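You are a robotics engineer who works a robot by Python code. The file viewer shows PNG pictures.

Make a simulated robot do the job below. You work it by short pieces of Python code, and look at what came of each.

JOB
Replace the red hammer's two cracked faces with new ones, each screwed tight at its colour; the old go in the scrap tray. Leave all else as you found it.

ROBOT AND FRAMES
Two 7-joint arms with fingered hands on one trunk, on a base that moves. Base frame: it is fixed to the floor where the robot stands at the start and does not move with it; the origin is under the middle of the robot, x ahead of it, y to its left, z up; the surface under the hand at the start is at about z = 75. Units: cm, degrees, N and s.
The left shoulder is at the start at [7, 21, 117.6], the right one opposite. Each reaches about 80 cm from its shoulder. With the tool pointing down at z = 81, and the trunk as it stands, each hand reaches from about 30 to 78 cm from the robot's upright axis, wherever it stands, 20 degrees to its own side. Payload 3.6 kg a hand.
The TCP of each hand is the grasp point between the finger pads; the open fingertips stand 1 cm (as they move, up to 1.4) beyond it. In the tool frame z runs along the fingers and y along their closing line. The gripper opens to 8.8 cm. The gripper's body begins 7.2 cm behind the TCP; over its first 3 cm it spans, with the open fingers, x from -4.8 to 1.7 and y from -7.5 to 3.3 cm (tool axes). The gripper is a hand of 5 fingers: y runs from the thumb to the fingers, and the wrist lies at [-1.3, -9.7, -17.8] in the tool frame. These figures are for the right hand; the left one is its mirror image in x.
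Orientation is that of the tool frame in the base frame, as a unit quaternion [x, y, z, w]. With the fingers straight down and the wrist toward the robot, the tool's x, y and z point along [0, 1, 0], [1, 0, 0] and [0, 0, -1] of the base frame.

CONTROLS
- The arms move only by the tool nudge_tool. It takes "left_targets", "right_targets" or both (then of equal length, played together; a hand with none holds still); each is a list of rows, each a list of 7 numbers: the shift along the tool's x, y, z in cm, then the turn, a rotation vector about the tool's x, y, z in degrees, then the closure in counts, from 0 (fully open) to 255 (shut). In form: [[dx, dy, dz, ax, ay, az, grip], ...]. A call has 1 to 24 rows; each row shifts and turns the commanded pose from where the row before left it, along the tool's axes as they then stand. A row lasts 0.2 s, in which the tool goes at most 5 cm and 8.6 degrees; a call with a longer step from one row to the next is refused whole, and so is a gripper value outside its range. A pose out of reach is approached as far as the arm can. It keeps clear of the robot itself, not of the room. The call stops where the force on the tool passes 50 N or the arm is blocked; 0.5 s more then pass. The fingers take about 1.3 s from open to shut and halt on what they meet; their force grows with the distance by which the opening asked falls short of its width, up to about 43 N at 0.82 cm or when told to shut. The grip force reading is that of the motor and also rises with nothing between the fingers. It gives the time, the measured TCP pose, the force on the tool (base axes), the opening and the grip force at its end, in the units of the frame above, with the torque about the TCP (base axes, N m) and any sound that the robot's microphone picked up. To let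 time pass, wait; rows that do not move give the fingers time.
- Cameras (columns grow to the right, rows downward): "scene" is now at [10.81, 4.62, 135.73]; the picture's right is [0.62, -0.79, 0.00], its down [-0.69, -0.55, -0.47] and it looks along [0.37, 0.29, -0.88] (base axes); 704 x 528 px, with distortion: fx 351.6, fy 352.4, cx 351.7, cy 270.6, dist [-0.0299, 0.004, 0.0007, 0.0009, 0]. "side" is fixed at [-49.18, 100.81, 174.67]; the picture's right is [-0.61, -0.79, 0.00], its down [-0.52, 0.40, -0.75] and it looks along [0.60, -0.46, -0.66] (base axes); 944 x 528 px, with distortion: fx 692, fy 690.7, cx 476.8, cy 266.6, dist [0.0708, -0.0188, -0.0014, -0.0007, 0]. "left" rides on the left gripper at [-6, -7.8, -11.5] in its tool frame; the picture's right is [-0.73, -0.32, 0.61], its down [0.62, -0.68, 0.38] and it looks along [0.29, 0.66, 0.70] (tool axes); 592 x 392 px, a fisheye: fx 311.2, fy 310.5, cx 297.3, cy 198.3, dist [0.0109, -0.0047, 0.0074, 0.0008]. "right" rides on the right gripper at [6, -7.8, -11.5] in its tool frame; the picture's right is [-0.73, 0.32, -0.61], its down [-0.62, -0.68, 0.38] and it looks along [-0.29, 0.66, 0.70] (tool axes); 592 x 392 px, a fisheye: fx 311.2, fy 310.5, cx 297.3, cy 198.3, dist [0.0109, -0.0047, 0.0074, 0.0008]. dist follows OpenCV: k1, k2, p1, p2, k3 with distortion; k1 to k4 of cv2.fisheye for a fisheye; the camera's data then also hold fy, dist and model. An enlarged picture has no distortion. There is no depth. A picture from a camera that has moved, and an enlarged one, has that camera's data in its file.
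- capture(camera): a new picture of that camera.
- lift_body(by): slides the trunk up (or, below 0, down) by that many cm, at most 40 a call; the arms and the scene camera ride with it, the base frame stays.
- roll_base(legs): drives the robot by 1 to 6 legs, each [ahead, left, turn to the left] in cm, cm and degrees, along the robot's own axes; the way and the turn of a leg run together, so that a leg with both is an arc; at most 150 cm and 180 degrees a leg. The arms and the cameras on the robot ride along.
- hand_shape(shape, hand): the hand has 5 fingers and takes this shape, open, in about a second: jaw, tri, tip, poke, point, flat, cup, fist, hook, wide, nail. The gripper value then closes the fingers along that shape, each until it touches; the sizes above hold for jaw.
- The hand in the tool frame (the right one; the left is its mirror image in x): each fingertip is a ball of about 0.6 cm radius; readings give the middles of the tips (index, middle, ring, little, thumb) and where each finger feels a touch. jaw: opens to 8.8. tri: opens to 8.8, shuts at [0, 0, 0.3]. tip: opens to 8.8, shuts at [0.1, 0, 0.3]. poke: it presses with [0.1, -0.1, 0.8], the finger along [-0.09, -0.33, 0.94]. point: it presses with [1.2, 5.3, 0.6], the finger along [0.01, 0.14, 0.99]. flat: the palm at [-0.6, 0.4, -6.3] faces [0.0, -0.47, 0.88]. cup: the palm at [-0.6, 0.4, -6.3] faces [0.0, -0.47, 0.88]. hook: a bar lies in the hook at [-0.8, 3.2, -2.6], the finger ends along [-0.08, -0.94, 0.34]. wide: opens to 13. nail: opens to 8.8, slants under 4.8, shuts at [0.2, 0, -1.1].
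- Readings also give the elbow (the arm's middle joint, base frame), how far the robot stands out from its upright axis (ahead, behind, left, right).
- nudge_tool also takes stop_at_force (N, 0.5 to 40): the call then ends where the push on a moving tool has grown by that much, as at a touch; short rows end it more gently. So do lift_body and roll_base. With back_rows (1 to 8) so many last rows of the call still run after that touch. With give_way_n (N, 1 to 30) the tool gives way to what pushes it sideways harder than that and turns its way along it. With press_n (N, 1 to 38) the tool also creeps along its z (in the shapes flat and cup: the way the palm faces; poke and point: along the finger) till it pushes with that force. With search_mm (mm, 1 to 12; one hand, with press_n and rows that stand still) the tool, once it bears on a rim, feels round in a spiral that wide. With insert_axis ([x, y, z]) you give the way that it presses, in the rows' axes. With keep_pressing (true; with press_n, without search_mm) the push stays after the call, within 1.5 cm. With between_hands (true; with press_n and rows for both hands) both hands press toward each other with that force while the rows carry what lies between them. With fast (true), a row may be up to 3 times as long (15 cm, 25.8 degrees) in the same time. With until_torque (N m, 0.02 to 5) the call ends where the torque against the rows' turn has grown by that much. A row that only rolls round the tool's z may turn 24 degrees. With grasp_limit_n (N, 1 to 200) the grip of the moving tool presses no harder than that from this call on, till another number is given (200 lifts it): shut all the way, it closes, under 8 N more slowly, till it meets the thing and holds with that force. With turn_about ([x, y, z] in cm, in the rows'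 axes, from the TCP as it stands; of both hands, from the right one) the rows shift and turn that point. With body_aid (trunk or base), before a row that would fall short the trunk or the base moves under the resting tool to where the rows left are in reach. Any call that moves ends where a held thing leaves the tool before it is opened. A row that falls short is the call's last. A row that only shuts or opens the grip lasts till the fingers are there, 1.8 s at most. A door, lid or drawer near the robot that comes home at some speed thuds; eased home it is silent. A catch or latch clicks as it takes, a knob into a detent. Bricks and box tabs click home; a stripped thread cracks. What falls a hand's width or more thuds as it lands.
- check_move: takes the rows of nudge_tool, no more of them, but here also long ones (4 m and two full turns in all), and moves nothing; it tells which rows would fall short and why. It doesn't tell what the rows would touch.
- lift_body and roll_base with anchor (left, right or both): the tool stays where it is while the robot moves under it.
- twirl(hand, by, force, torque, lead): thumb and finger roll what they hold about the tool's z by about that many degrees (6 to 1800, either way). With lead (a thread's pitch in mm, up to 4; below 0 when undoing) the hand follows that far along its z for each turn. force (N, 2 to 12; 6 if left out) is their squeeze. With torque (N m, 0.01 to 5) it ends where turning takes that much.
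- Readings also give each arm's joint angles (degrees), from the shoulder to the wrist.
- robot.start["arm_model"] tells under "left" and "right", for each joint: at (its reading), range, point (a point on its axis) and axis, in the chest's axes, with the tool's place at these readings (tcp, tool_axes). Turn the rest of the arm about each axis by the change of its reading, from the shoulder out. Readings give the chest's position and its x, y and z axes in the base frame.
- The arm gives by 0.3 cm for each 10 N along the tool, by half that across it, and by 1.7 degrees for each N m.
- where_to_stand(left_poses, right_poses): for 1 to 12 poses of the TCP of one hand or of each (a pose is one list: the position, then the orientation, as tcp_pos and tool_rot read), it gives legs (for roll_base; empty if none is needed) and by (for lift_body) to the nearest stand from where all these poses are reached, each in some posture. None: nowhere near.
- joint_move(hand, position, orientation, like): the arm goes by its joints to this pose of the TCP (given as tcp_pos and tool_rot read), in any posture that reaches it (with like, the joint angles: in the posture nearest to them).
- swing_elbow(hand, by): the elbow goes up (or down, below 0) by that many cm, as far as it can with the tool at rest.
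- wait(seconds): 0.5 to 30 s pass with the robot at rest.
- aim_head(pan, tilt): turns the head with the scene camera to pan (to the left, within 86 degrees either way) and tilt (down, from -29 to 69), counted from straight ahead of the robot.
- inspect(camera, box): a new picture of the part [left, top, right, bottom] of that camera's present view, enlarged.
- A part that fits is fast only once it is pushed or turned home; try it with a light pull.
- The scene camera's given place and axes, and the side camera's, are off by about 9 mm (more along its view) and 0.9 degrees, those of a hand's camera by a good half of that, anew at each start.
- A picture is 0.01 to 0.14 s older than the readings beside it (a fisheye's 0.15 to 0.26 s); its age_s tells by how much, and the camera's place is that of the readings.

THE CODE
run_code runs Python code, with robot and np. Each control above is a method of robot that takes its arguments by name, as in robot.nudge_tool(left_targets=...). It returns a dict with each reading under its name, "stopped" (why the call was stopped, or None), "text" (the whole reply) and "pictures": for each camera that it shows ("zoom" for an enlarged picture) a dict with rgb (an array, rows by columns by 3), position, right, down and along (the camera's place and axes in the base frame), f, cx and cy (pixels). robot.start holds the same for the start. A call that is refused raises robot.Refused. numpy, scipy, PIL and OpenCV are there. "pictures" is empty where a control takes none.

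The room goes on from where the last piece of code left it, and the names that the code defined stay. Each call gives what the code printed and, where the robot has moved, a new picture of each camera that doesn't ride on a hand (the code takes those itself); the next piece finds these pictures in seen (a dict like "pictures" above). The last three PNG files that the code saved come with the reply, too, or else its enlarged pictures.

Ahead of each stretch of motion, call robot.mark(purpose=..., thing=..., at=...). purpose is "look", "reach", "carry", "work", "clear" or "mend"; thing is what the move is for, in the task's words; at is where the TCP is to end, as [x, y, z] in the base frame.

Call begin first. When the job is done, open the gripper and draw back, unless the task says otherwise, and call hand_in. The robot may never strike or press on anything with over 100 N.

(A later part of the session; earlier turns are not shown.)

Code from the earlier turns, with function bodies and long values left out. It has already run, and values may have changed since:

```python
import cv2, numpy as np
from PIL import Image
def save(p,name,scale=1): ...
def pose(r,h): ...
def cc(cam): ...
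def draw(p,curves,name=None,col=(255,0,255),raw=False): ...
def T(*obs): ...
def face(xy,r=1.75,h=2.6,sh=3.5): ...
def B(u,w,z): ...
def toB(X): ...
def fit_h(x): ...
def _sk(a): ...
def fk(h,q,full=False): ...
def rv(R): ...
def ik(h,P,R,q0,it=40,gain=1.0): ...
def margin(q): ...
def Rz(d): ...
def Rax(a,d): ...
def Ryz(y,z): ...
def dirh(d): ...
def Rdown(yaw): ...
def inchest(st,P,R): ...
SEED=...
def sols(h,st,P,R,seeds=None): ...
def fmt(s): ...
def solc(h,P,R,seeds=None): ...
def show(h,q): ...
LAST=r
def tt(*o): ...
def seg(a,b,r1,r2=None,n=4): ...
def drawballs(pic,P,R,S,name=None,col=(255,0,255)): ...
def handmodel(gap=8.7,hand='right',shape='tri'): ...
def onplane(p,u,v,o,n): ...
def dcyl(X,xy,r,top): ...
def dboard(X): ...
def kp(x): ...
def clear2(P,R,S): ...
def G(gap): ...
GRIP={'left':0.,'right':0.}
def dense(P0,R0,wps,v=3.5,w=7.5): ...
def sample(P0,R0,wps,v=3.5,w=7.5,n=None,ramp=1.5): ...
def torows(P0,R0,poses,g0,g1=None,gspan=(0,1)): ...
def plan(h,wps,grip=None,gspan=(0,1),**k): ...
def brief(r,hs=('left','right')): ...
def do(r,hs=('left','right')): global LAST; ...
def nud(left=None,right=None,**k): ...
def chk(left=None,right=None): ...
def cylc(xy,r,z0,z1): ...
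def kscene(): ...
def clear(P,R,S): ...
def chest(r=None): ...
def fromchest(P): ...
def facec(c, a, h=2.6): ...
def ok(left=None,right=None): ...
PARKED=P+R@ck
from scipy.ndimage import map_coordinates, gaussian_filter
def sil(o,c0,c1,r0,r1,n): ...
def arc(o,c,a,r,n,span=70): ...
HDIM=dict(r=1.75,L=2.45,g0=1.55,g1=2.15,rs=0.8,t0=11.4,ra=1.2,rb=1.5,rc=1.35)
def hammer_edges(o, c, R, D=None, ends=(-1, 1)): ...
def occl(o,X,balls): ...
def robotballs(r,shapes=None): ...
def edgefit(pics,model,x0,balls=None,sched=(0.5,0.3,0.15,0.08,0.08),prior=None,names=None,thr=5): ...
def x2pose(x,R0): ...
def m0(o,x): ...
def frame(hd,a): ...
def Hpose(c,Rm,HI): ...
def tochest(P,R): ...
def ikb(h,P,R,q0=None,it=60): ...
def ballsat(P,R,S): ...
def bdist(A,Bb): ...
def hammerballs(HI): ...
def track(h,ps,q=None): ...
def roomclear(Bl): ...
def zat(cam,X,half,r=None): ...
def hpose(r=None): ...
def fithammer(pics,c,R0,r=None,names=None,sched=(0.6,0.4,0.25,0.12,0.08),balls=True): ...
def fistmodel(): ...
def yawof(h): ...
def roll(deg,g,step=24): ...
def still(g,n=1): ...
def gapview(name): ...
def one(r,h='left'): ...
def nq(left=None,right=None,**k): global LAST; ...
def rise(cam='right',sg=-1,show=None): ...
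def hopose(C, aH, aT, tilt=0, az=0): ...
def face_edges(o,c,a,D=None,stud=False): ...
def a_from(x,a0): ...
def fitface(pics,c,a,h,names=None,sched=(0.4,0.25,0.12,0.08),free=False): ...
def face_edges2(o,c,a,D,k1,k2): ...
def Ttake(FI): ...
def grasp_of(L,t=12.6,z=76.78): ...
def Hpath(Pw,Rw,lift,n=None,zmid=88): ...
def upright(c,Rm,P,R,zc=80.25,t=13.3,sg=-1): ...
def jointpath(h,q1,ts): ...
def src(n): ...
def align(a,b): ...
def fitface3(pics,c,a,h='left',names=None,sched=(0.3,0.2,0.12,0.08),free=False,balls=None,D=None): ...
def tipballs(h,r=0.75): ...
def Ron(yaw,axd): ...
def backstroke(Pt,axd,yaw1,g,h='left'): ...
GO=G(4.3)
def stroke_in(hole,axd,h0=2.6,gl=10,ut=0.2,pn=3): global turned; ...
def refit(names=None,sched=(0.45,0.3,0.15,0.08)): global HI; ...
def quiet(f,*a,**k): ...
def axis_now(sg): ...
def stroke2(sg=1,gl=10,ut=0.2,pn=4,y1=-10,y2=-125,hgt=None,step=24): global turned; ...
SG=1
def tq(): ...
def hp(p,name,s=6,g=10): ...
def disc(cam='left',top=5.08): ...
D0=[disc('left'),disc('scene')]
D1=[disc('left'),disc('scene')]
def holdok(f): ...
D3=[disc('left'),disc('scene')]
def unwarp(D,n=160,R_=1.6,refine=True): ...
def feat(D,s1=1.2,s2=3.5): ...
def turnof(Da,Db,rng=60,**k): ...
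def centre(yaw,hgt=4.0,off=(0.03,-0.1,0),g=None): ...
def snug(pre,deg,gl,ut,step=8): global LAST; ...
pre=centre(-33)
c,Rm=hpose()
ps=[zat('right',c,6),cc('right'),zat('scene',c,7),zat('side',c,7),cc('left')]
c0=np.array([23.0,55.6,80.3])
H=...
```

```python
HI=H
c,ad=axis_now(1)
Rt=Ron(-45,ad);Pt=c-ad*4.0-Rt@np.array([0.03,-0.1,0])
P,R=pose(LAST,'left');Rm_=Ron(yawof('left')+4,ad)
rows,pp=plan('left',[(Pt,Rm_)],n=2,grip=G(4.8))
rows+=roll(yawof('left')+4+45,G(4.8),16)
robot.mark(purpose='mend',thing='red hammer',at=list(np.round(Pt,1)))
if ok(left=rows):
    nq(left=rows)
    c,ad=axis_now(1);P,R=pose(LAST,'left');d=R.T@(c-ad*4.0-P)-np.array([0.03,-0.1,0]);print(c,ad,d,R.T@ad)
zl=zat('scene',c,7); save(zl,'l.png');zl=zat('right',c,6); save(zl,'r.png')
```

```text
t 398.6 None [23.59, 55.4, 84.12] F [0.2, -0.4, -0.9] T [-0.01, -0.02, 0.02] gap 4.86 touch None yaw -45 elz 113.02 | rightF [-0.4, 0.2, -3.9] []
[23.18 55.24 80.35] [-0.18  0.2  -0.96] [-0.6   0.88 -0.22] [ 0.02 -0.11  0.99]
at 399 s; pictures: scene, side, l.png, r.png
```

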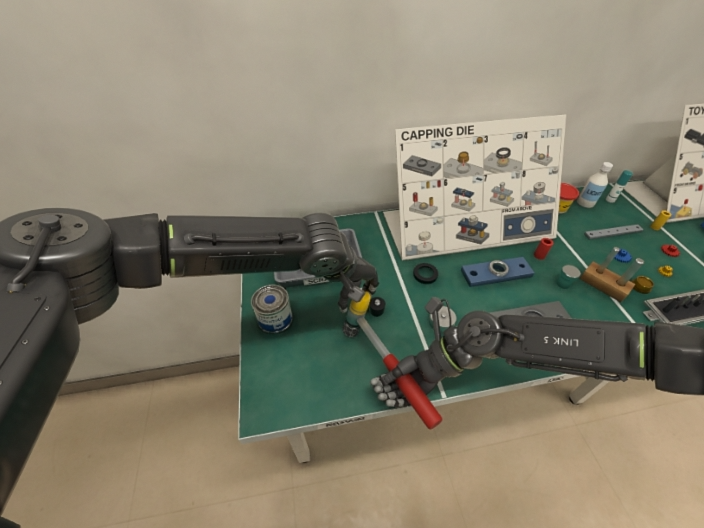

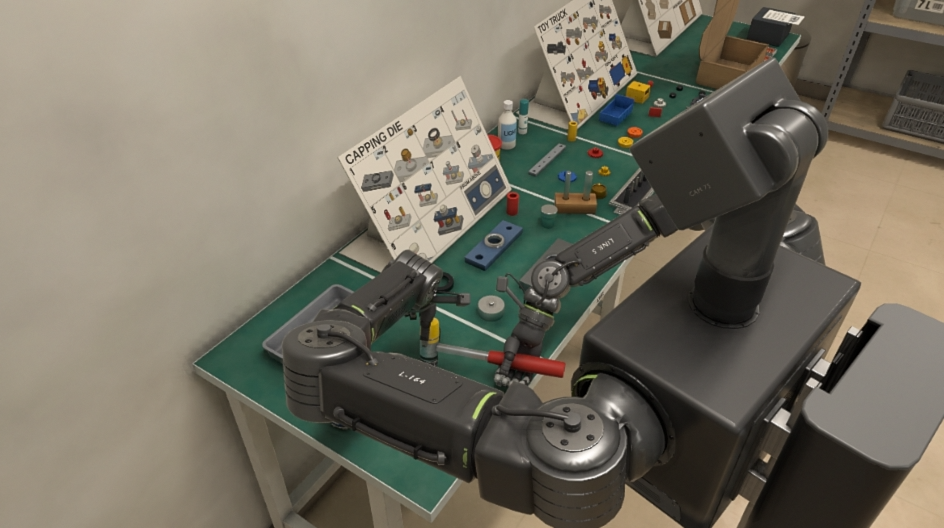

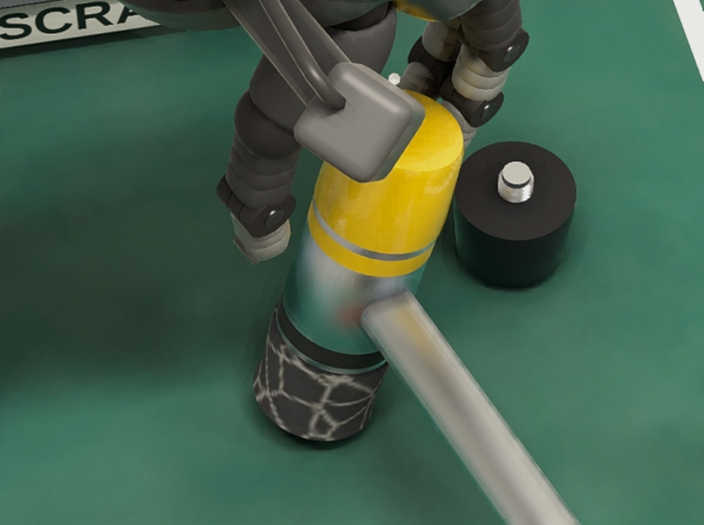

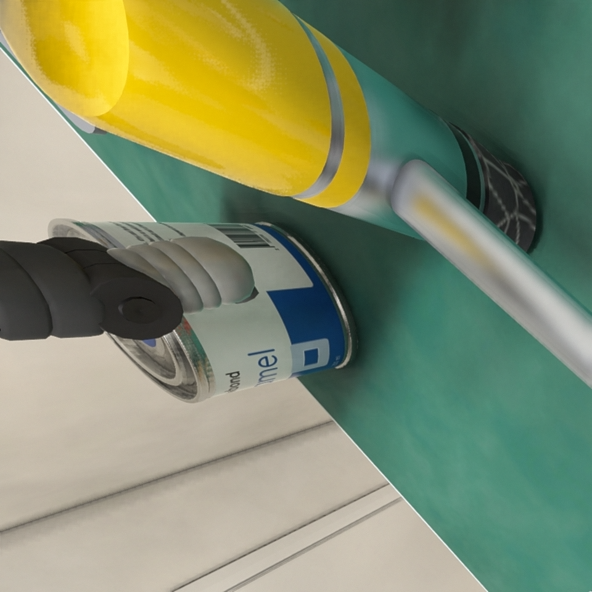

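```python
P,R=pose(LAST,'left')
Pa=P+R@np.array([-0.5,0.15,-0.2])
Rv=Ron(-42,np.array([0,0,-1.]));Pv=np.array([22.2,56.3,84.25])-Rv@np.array([0.03,-0.15,0])
ps_=sample(P,R,[(Pa,R)],n=1)
rows=torows(P,R,ps_,GRIP['left'])+still(255)
ps2=sample(Pa,R,[(Pv,Rv)],n=5);rows+=torows(Pa,R,ps2,255)
if ok(left=rows): nq(left=rows,grasp_limit_n=10)
P,R=pose(LAST,'right');c0=np.array([22.2,56.3,80.25]);hd=hpose()[1][:,0].copy();hd[2]=0;hd/=np.linalg.norm(hd)
Rg=frame(hd,np.array([0,0,-1.]));HI=(R.T@(c0-P),R.T@Rg)
c,Rm=refit(['a.png',None,'b.png','c.png',None],sched=(0.7,0.45,0.3,0.15,0.08))
print(LAST['right_touch'],LAST['right_fingertips'])
```

```text
t 401.3 None [22.49, 56.27, 84.38] F [1.0, -2.3, 0.6] T [0.04, 0.01, 0.03] gap 2.84 touch [[-0.61, 1.97, 0.38], [0.68, 1.94, 0.29], None, None, [-0.02, -1.3, 0.33]] yaw -42 elz 111.79 | rightF [-0.9, 1.6, -5.0] []
fit n [65, 67, 53, 82, 71] median 0.023
head [22.24 56.37 80.38] axis [-0.12  0.11 -0.99] handle [-0.73 -0.68  0.01]
in hand [14.39  2.35 -1.  ] axis [-0.22  0.94  0.27] handle [-0.96 -0.15 -0.25]
[[0.79, 1.23, -4.16], None, None, None, [0.13, -1.41, -5.08]] [[0.41, -0.55, 0.01], [-0.89, -0.4, -0.25], [-2.18, -0.18, -0.28], [-3.54, -0.1, -1.03], [-0.16, 0.73, -0.33]]
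at 401 s; pictures: scene, side, a.png, b.png, c.png
```

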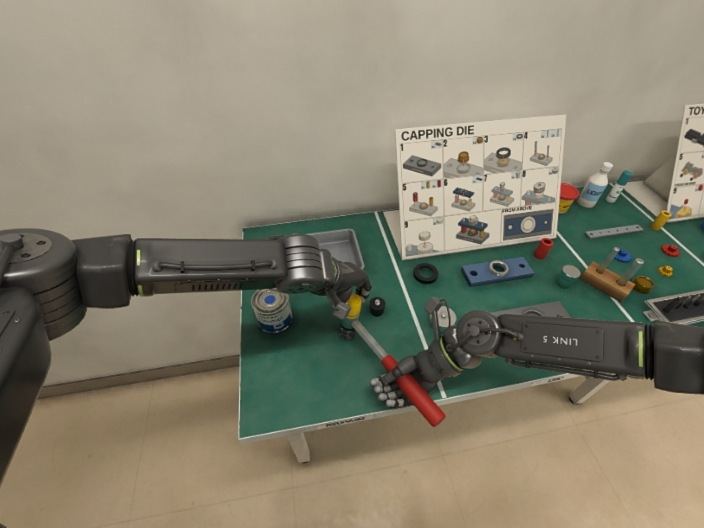

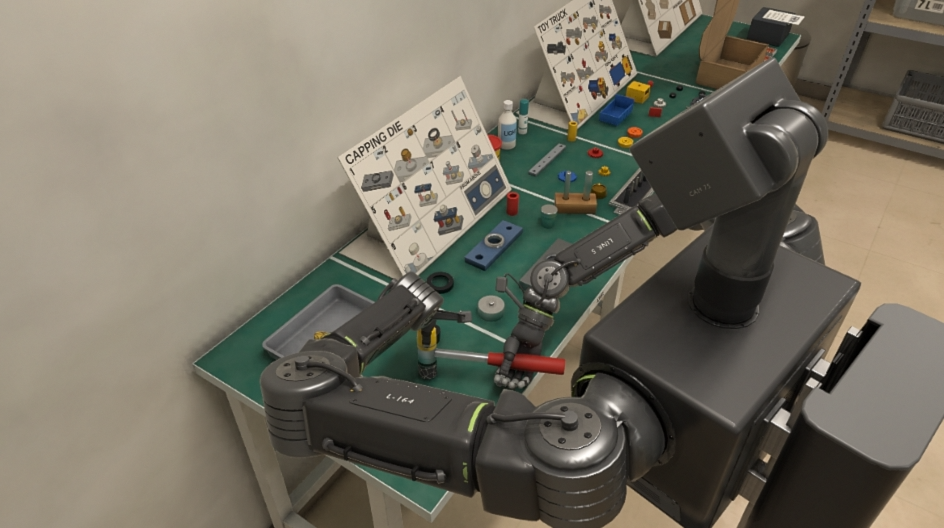

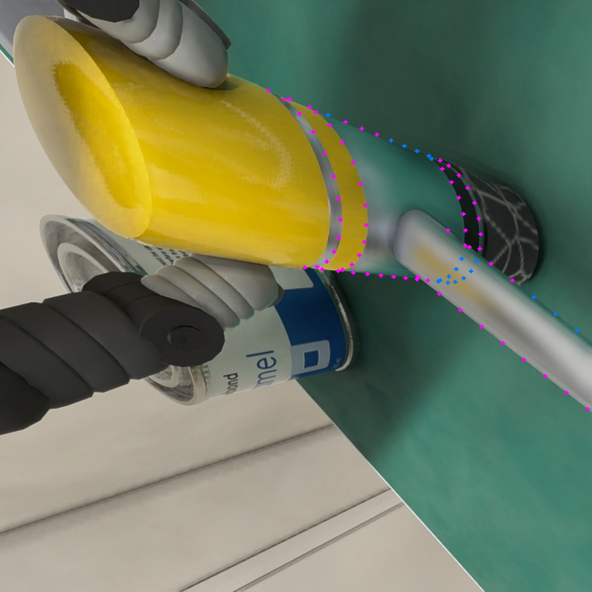

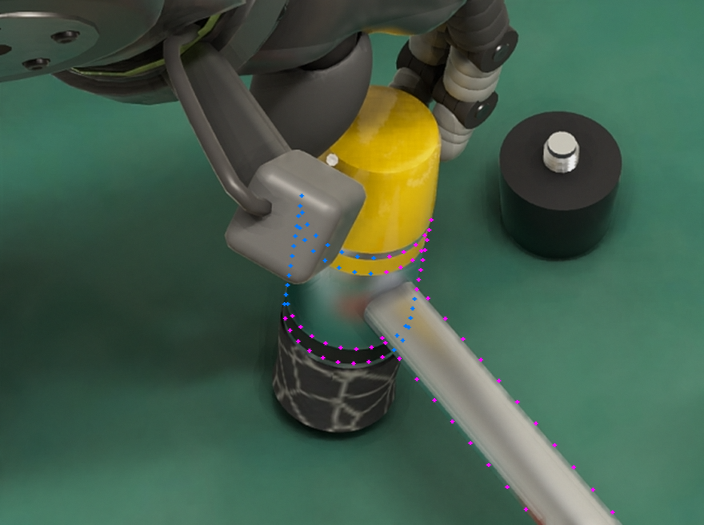

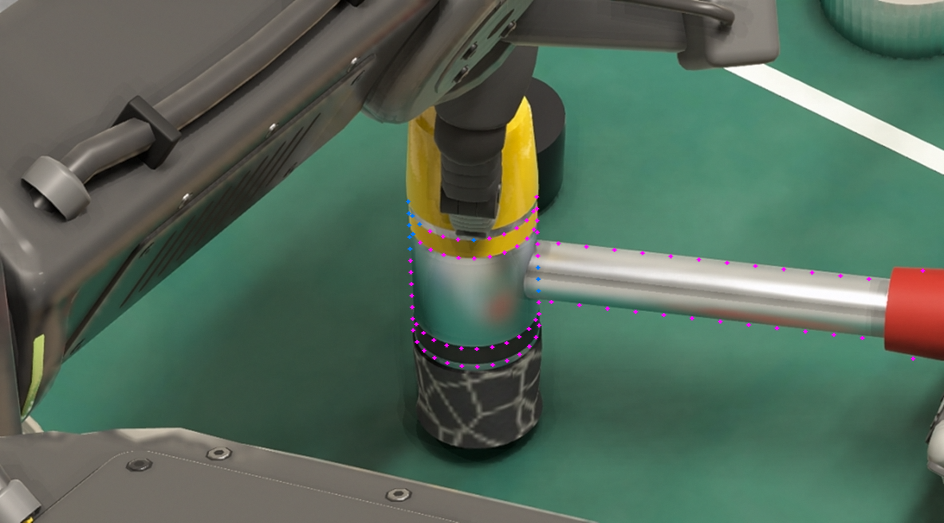

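```python
robot.mark(purpose='mend',thing='red hammer',at=[6.7,48.0,80.1])
c,Rm=hpose();hd=Rm[:,0].copy();hd[2]=0;hd/=np.linalg.norm(hd);ad=Rm[:,1]
Pr,Rr=pose(LAST,'right');Pl,Rl=pose(LAST,'left')
lat=-ad.copy();lat[2]=0     # lean of the top
dl=-lat*8.0;dl[2]=-0.25
gr=G(1.2)
rr=still(gr)+[[*(Rr.T@(hd*3.3/4)),0,0,0,gr]]*4+still(255)
ll=still(255)+[[*(Rl.T@(dl/4)),0,0,0,255]]*4+still(255)
print(dl)
if ok(left=ll,right=rr):
    r=robot.nudge_tool(left_targets=ll,right_targets=rr);do(r);GRIP['right']=255
P,R=pose(LAST,'right');c0=c+dl*0.55;c0[2]=80.25
Rg=frame(hd,np.array([0,0,-1.]));HI=(R.T@(c0-P),R.T@Rg)
c,Rm=refit(['a.png',None,'b.png','c.png',None],sched=(0.8,0.5,0.3,0.15,0.08))
print(LAST['right_touch'],LAST['right_fingertips'],LAST['right_finger_force'],LAST['left_finger_force'])
```

```text
[-0.96  0.88 -0.25]
t 405.0 stopped: None
  left [21.38, 57.05, 84.11] F [1.8, -0.6, 3.0] T [-0.05, -0.09, 0.02] gap 2.81 gf 9.9 q [80.2, 28.6, -105.5, 98.3, 50.5, -42.0, 46.3] el [-0.66, 87.07, 111.89]
  right [6.69, 48.01, 80.11] F [-0.4, 0.6, 0.0] T [0.05, -0.07, 0.07] gap 0.25 gf 42.9 q [62.4, 52.3, -105.0, 104.5, -62.8, 33.8, -94.0] el [1.1, 9.62, 107.16]
   > left_touch: [[-0.59, 1.76, 0.27], [0.64, 1.78, 0.31], -, -, [0.1, -1.4, 0.38]]
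   > right_touch: [[0.92, 2.15, -2.93], [-0.71, 2.03, -3.38], -, [-4.15, 1.48, -4.53], [0.17, -0.31, -2.46]]
   > left joints allow a turn about the tool's z of: [20.0, -130.0]
   > right joints allow a turn about the tool's z of: [70.0, -50.0]
   > robot x, y, heading: [-30.27, 49.02, 8.5]
fit n [78, 68, 44, 82, 77] median 0.02
head [21.58 57.07 80.31] axis [ 0.02  0.02 -1.  ] handle [-0.74 -0.67 -0.03]
in hand [17.19  2.77  0.88] axis [-0.15  0.98  0.13] handle [-0.97 -0.11 -0.23]
[[0.92, 2.15, -2.93], [-0.71, 2.03, -3.38], None, [-4.15, 1.48, -4.53], [0.17, -0.31, -2.46]] [[0.57, 0.82, 0.13], [-0.79, -0.6, -0.2], [-2.21, 0.26, 0.0], [-3.6, 0.81, -1.11], [-0.01, 0.79, -0.4]] 42.9 9.9
at 405 s; pictures: scene, side, a.png, b.png, c.png
```

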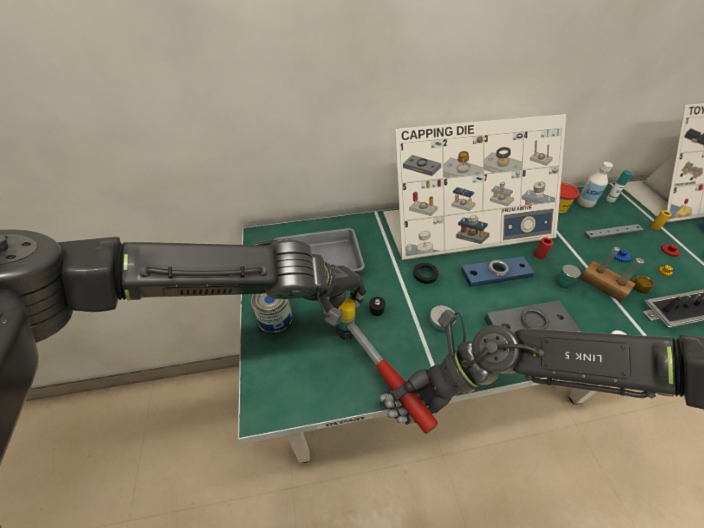

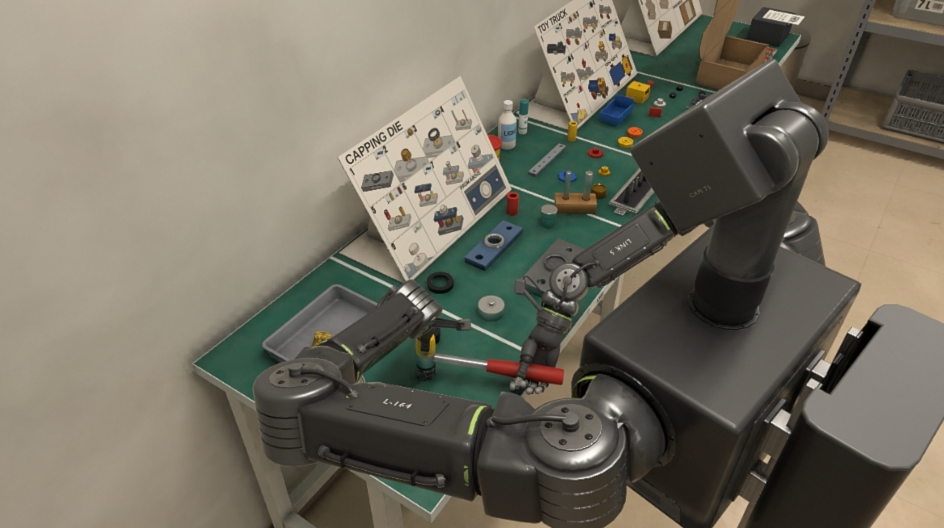

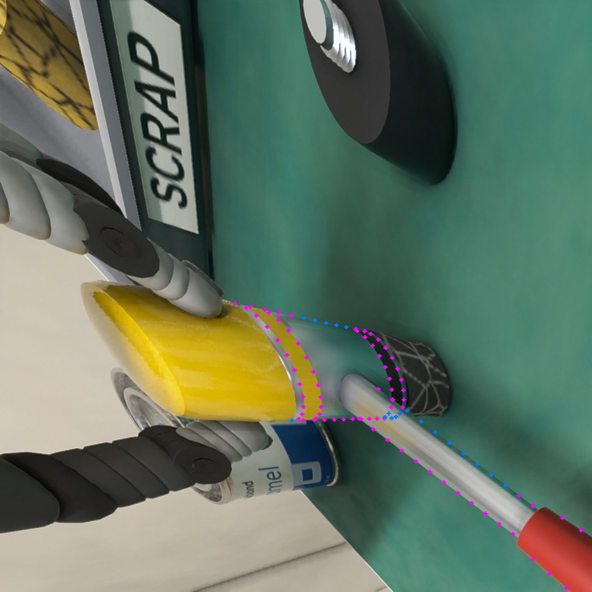

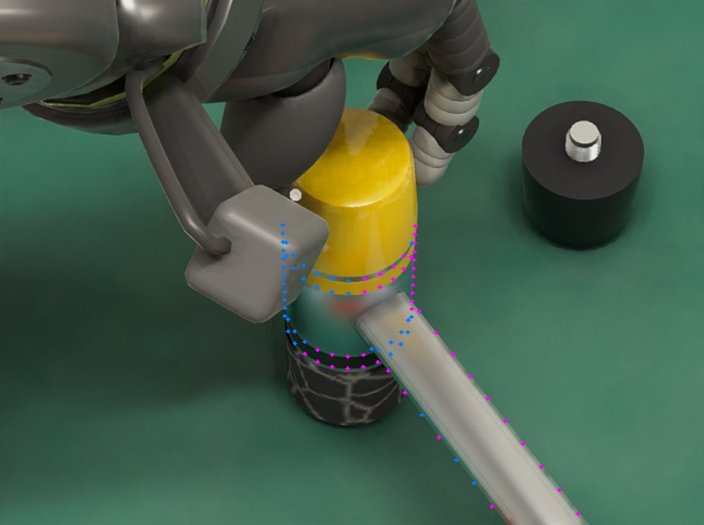

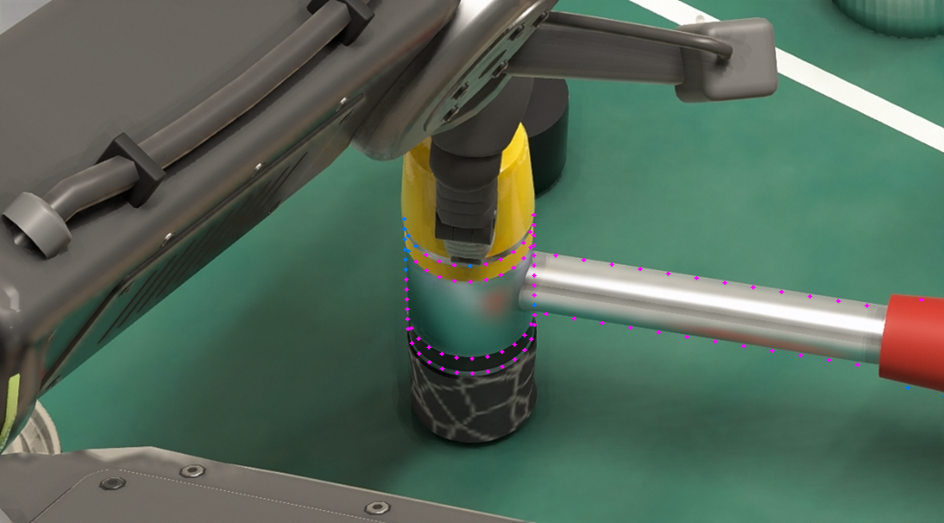

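```python
robot.mark(purpose='work',thing='new yellow face',at=[21.4,57.1,84.1])
rows=roll(56,255,8)
if ok(left=rows):
    y0=yawof('left')
    r0=robot.nudge_tool(left_targets=still(255),grasp_limit_n=15)
    r1=robot.nudge_tool(left_targets=rows,until_torque=0.34)
    r2=robot.nudge_tool(left_targets=still(GO));GRIP['left']=GO
    for r in (r0,r1,r2):
        LAST=r;one(r,'left');print('   ',r['left_fingertips'],r['left_finger_force'],'right T',r['right_ft_torque'])
c,Rm=refit(['a.png',None,'b.png',None,None])
print(LAST['right_touch'],LAST['right_fingertips'])
```

```text
t 405.8 None [21.34, 57.04, 84.1] F [0.6, 0.0, 2.9] T [-0.07, -0.14, -0.02] gap 2.73 touch [[-0.61, 1.85, 0.34], [0.7, 1.86, 0.34], None, None, [0.02, -1.24, 0.19]] yaw -42 elz 111.89 | rightF [0.8, -0.4, 0.0] []
    [[-0.68, 2.07, 0.33], [0.8, 2.08, 0.31], [2.07, -0.4, -5.5], [3.08, -0.45, -5.86], [0.02, -1.75, 0.19]] 15.4 right T [0.1, -0.12, 0.09]
t 408.6 None [20.97, 56.91, 84.06] F [-7.1, -4.7, 1.9] T [0.05, 0.02, 0.0] gap 2.3 touch [None, [0.69, 2.13, 0.37], None, None, [0.46, -0.63, 0.22]] yaw -98 elz 110.41 | rightF [2.6, 3.5, 1.1] []
    [[-0.71, 1.33, 0.16], [0.49, 2.41, 0.38], [2.07, -0.4, -5.5], [3.08, -0.45, -5.86], [0.16, -0.79, 0.03]] 15.4 right T [0.0, -0.12, 0.17]
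t 410.9 None [21.07, 57.02, 84.15] F [-0.4, 0.3, 0.3] T [0.0, -0.04, -0.01] gap 4.38 touch None yaw -99 elz 110.41 | rightF [-0.6, 0.1, 0.7] []
    [[-0.69, 2.71, 0.24], [0.71, 2.81, 0.33], [2.09, -0.66, -4.71], [3.03, -0.71, -5.32], [-0.02, -2.83, 0.16]] 0.1 right T [0.12, 0.25, -0.04]
fit n [20, 16, 20, 24, 25] median 0.026
head [21.64 57.08 80.59] axis [ 0.11 -0.06 -0.99] handle [-0.75 -0.66 -0.04]
in hand [17.29  2.47  0.76] axis [-0.1   0.99  0.01] handle [-0.97 -0.1  -0.22]
[[0.88, 1.86, -5.48], None, None, None, [0.0, -1.22, -4.55]] [[0.49, -0.08, -0.18], [-0.82, -0.69, -0.24], [-2.33, -0.03, 0.01], [-3.48, -0.06, -1.1], [0.01, 1.03, -0.35]]
at 411 s; pictures: scene, side, a.png, b.png
```

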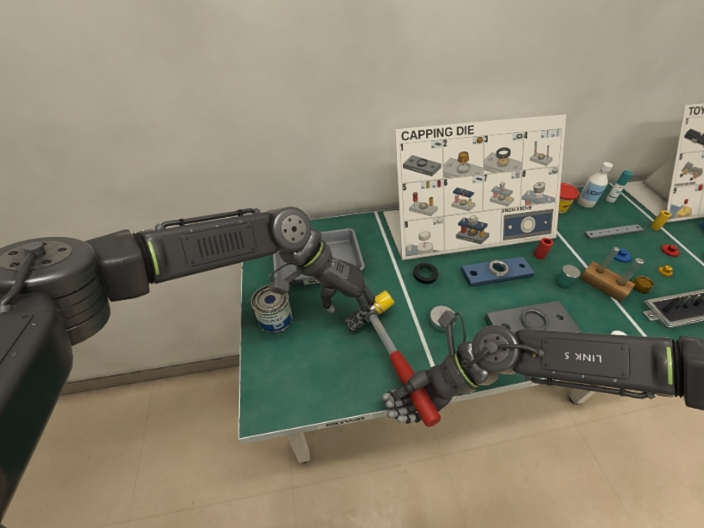

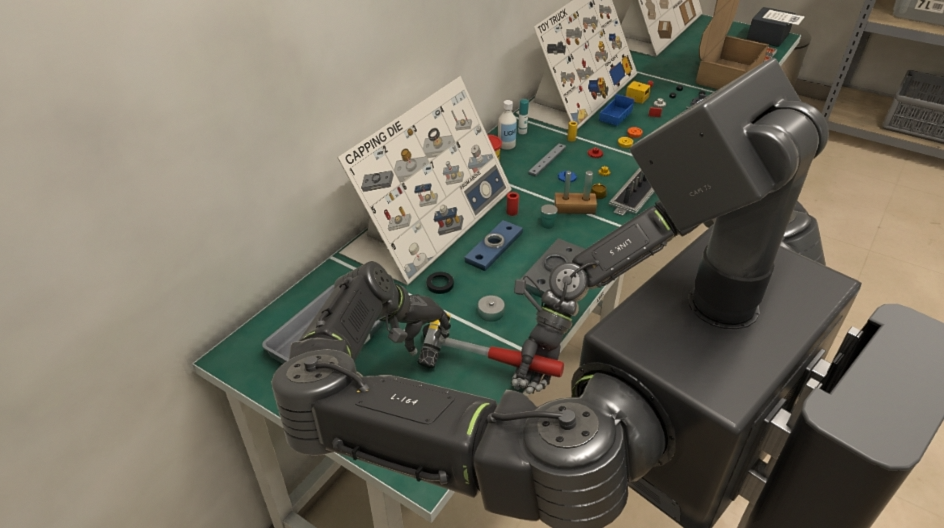

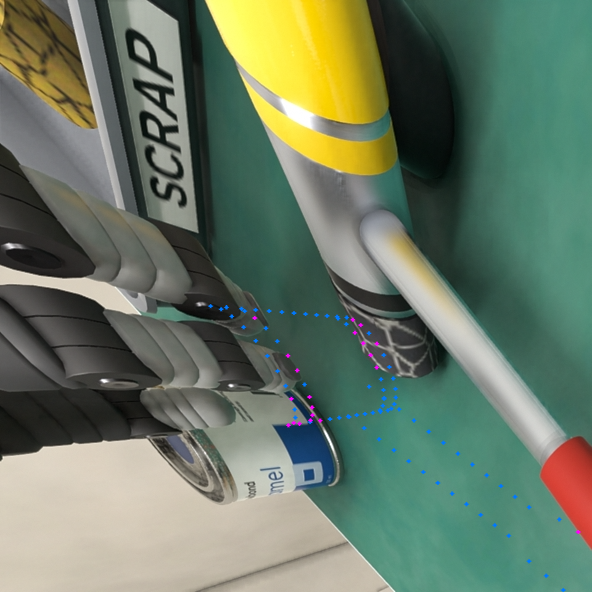

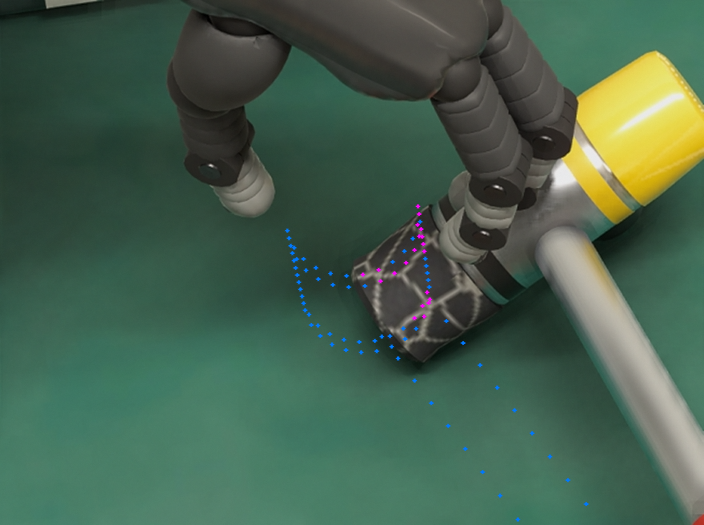

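```python
c0=np.array([24.0,53.8,79.3])
ps=[zat('right',c0,7),cc('right'),zat('scene',c0,8),zat('side',c0,9),cc('left')]
hd=np.array([-0.87,-0.48,0.05]);hd/=np.linalg.norm(hd)
for ang in (45,60):
    lat=np.cross(hd,[0,0,1.]);lat/=np.linalg.norm(lat)
    if lat[1]>0: lat=-lat
    a=-(np.cos(np.radians(ang))*np.array([0,0,1.])+np.sin(np.radians(ang))*lat)
    H=fithammer(ps,c0,frame(hd,a),names=[None,'a.png','b.png',None,'c.png'],sched=(1.2,0.8,0.5,0.3,0.15,0.08))
```

```text
fit n [39, 8, 22, 46, 32] median 0.027
head [24.36 53.01 80.35] axis [-0.19  0.54 -0.82] handle [-0.92 -0.4  -0.05]
in hand [17.61  3.3  -4.06] axis [-0.04  0.76  0.65] handle [-0.99 -0.13  0.09]
fit n [63, 10, 31, 45, 37] median 0.03
head [24.99 52.88 78.7 ] axis [-0.34  0.78 -0.53] handle [-0.94 -0.33  0.12]
in hand [17.81  5.05 -4.29] axis [-0.    0.44  0.9 ] handle [-0.94 -0.3   0.14]
at 411 s; pictures: a.png, b.png, c.png
```

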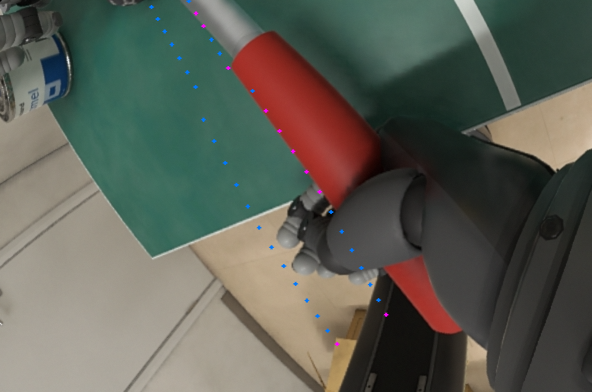

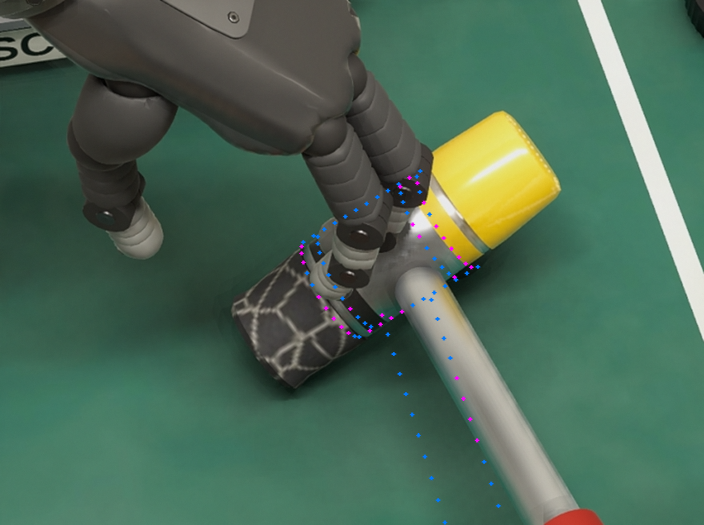

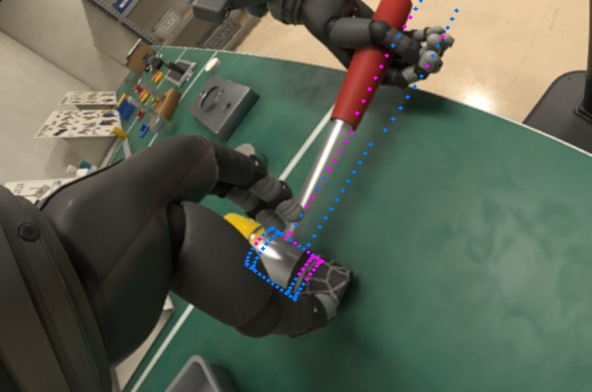

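```python
c0=np.array([24.9,52.9,79.0])
hd=np.array([-0.9,-0.43,0.05]);hd/=np.linalg.norm(hd)
lat=np.cross(hd,[0,0,1.]);lat/=np.linalg.norm(lat)
if lat[1]>0: lat=-lat
a=-(np.cos(np.radians(56))*np.array([0,0,1.])+np.sin(np.radians(56))*lat)
ps=[zat('right',c0,7),cc('right'),zat('scene',c0,8),zat('side',c0,9),cc('left')]
H=fithammer(ps,c0,frame(hd,a),names=['a.png',None,'b.png','c.png',None],sched=(0.8,0.5,0.3,0.15,0.08))
print(PARKED)
```

```text
fit n [32, 14, 45, 49, 42] median 0.027
head [25.1 52.6 79.1] axis [-0.4   0.74 -0.54] handle [-0.88 -0.47  0.  ]
in hand [17.83  4.68 -4.63] axis [-0.07  0.44  0.9 ] handle [-0.98 -0.17  0.  ]
[28.15 51.28 77.56]
at 411 s; pictures: a.png, b.png, c.png
```

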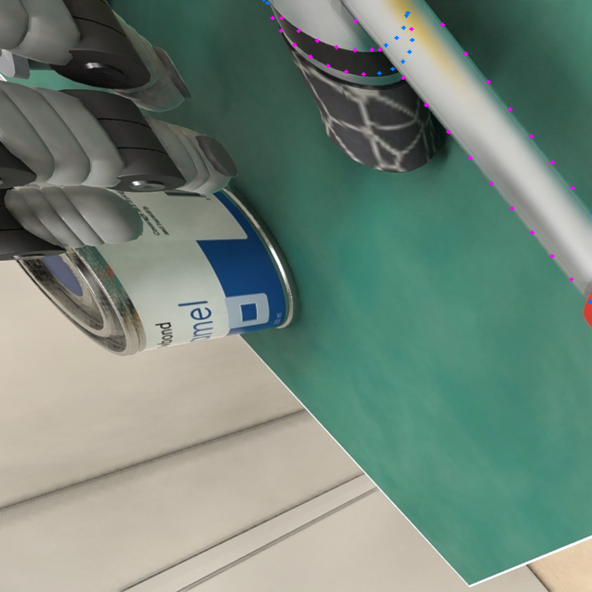

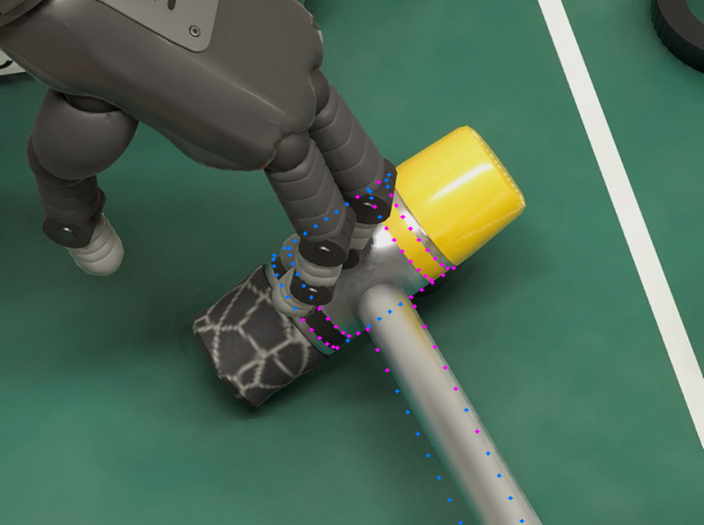

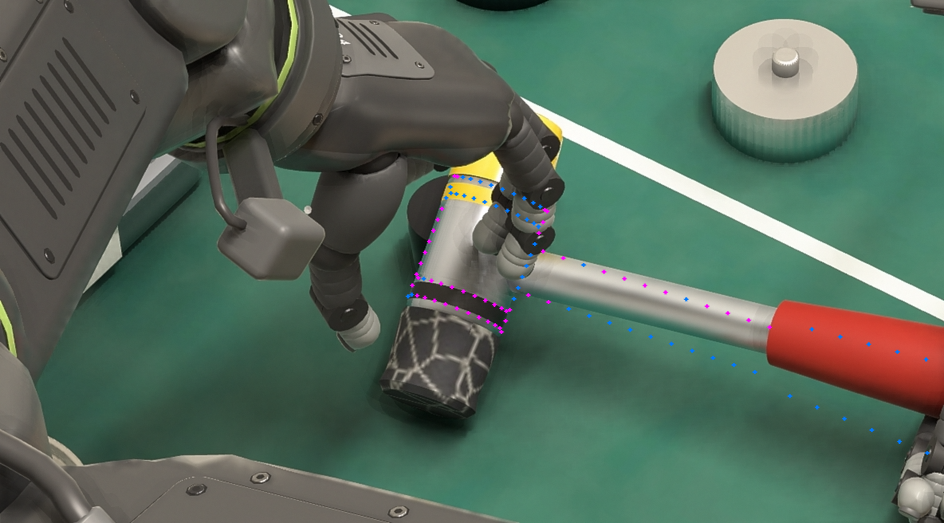

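```python
psd=ps[3];psc=cc('scene')
zs=zat('scene',np.array([19,50.5,79.5]),10);save(zs,'a.png')
draw(psd,face(PARKED[:2]),'b.png')
print('TCP in bench',toB(pose(LAST,'right')[0]),'head',toB([25,52.7,79]),'B00',B(0,0,75),B(10,0,75),B(0,10,75),'home',toB([12.6,70.2,76.7]),'can',toB([23.2,72.7,75]))
print(chest());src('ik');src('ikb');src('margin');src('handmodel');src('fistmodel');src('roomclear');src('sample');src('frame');print(SEED)
```

```text
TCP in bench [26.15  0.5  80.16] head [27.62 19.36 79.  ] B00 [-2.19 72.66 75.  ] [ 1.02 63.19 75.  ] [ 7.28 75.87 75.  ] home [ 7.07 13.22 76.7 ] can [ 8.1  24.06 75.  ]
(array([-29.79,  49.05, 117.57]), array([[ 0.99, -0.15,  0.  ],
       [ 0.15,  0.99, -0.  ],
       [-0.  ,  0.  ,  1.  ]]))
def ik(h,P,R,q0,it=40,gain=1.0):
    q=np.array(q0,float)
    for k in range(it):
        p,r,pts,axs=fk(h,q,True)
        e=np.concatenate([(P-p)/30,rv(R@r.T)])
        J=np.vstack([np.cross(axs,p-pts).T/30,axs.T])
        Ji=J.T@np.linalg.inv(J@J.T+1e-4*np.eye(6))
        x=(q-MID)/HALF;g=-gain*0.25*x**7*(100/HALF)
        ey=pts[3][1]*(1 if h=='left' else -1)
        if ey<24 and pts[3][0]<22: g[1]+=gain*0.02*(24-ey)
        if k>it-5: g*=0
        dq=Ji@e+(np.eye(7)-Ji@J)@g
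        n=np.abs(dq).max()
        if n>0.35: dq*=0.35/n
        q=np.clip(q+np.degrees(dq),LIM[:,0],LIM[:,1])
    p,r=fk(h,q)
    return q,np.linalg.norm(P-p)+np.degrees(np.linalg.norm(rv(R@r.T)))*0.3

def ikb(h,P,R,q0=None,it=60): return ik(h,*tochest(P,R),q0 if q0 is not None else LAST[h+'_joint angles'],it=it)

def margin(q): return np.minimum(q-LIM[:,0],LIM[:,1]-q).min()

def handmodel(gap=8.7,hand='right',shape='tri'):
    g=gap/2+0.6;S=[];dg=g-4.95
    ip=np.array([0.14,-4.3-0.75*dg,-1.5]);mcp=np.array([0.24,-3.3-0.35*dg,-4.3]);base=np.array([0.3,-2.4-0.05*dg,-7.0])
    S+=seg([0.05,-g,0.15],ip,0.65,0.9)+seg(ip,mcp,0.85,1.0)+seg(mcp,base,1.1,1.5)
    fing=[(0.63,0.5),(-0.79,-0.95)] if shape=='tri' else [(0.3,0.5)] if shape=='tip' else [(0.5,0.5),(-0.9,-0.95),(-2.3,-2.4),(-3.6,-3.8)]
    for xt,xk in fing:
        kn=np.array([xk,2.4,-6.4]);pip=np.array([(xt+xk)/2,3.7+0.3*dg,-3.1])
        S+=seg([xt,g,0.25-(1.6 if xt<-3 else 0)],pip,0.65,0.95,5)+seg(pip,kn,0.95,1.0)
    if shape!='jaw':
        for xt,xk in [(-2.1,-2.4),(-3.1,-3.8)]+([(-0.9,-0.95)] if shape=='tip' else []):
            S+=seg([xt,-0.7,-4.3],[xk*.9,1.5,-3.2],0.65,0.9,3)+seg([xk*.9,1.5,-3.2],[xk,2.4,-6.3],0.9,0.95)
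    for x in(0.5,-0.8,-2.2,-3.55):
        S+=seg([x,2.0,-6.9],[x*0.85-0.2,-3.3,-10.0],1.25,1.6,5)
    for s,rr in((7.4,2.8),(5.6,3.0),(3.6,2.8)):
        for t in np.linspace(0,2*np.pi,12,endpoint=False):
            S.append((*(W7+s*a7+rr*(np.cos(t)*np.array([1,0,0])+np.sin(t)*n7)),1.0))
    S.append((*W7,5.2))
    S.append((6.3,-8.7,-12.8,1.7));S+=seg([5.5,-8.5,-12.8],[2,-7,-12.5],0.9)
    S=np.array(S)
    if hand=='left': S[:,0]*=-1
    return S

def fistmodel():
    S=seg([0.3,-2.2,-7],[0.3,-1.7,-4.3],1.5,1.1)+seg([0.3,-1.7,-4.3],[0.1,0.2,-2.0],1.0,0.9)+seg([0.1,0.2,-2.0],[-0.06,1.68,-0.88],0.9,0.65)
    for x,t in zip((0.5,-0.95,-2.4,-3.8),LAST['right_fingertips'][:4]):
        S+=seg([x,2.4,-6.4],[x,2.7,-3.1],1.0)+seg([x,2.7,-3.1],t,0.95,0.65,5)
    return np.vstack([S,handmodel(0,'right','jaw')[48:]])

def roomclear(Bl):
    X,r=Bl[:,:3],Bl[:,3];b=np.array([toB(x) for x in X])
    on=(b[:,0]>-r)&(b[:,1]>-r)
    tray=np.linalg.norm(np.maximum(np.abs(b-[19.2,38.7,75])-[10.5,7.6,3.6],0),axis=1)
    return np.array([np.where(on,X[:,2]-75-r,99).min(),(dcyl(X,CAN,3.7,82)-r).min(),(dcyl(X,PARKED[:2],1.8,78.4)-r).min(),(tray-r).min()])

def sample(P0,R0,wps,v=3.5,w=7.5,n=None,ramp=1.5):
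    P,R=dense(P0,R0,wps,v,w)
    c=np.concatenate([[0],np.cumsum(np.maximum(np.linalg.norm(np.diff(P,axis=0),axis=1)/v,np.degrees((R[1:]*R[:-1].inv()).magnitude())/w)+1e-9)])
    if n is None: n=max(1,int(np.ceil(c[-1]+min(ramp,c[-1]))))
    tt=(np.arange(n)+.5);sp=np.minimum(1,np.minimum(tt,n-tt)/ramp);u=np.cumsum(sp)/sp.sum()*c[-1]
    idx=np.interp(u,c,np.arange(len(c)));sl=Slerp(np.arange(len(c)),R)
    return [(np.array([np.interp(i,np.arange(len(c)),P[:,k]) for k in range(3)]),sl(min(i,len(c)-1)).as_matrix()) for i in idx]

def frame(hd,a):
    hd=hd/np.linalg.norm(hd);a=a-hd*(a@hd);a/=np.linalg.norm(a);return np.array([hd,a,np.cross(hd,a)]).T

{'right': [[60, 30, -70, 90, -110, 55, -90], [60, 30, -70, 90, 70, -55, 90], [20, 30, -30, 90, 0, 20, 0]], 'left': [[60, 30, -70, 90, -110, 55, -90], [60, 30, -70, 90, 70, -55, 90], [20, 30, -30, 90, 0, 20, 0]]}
at 411 s; pictures: a.png, b.png
```

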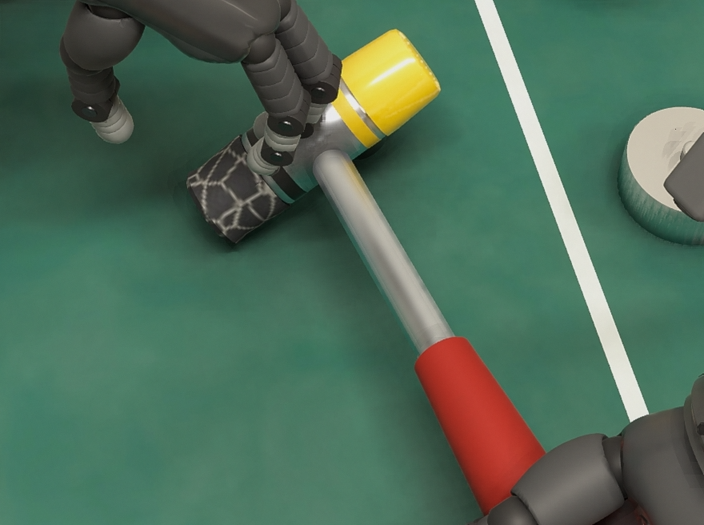

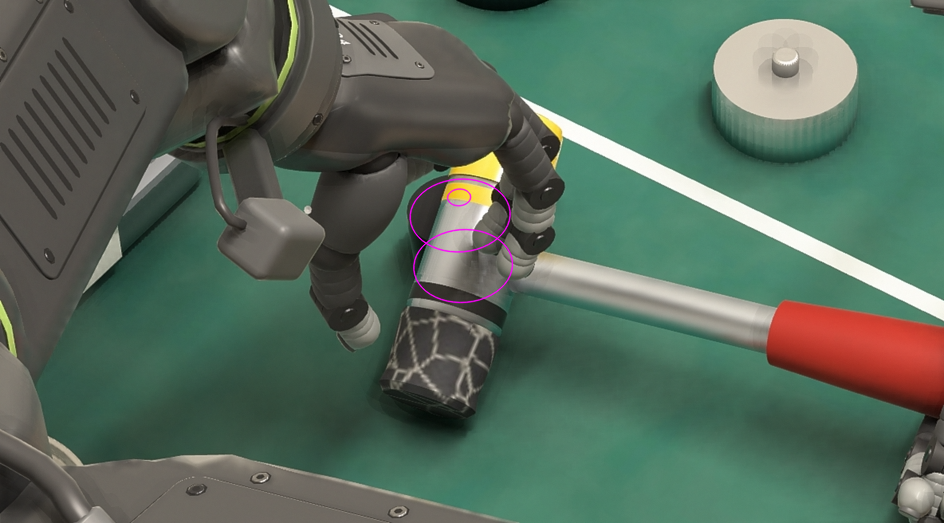

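```python
red=T((zs,442,353),(psd,776,333));print(red)
c0=np.array([25.0,52.6,79.1]);hd=red[0]-c0;print(np.linalg.norm(hd));hd/=np.linalg.norm(hd)
H=fithammer(ps+[zs],c0,frame(hd,np.array([-0.4,0.74,-0.54])),names=[None,None,None,'c.png',None,'b.png'],sched=(0.5,0.3,0.15,0.08))
HI=H
c,Rm=hpose();P,R=pose(LAST,'right')
# where the handle passes the hand
for x in (1,0,-2,-4):
    t=(x-HI[0][0])/HI[1][0,0];print(x,round(t,1),HI[0]+t*HI[1][:,0])
```

```text
(array([15.66, 47.1 , 79.69]), [0.03, 0.03])
10.853057586390596
fit n [36, 21, 59, 78, 54, 72] median 0.018
head [25.15 52.72 78.86] axis [-0.48  0.75 -0.45] handle [-0.86 -0.5   0.09]
in hand [17.89  4.92 -4.53] axis [-0.13  0.33  0.93] handle [-0.97 -0.26 -0.04]
1 17.5 [ 1.    0.46 -5.23]
0 18.5 [ 0.    0.2  -5.27]
-2 20.6 [-2.   -0.33 -5.36]
-4 22.7 [-4.   -0.86 -5.44]
at 411 s; pictures: c.png, b.png
```

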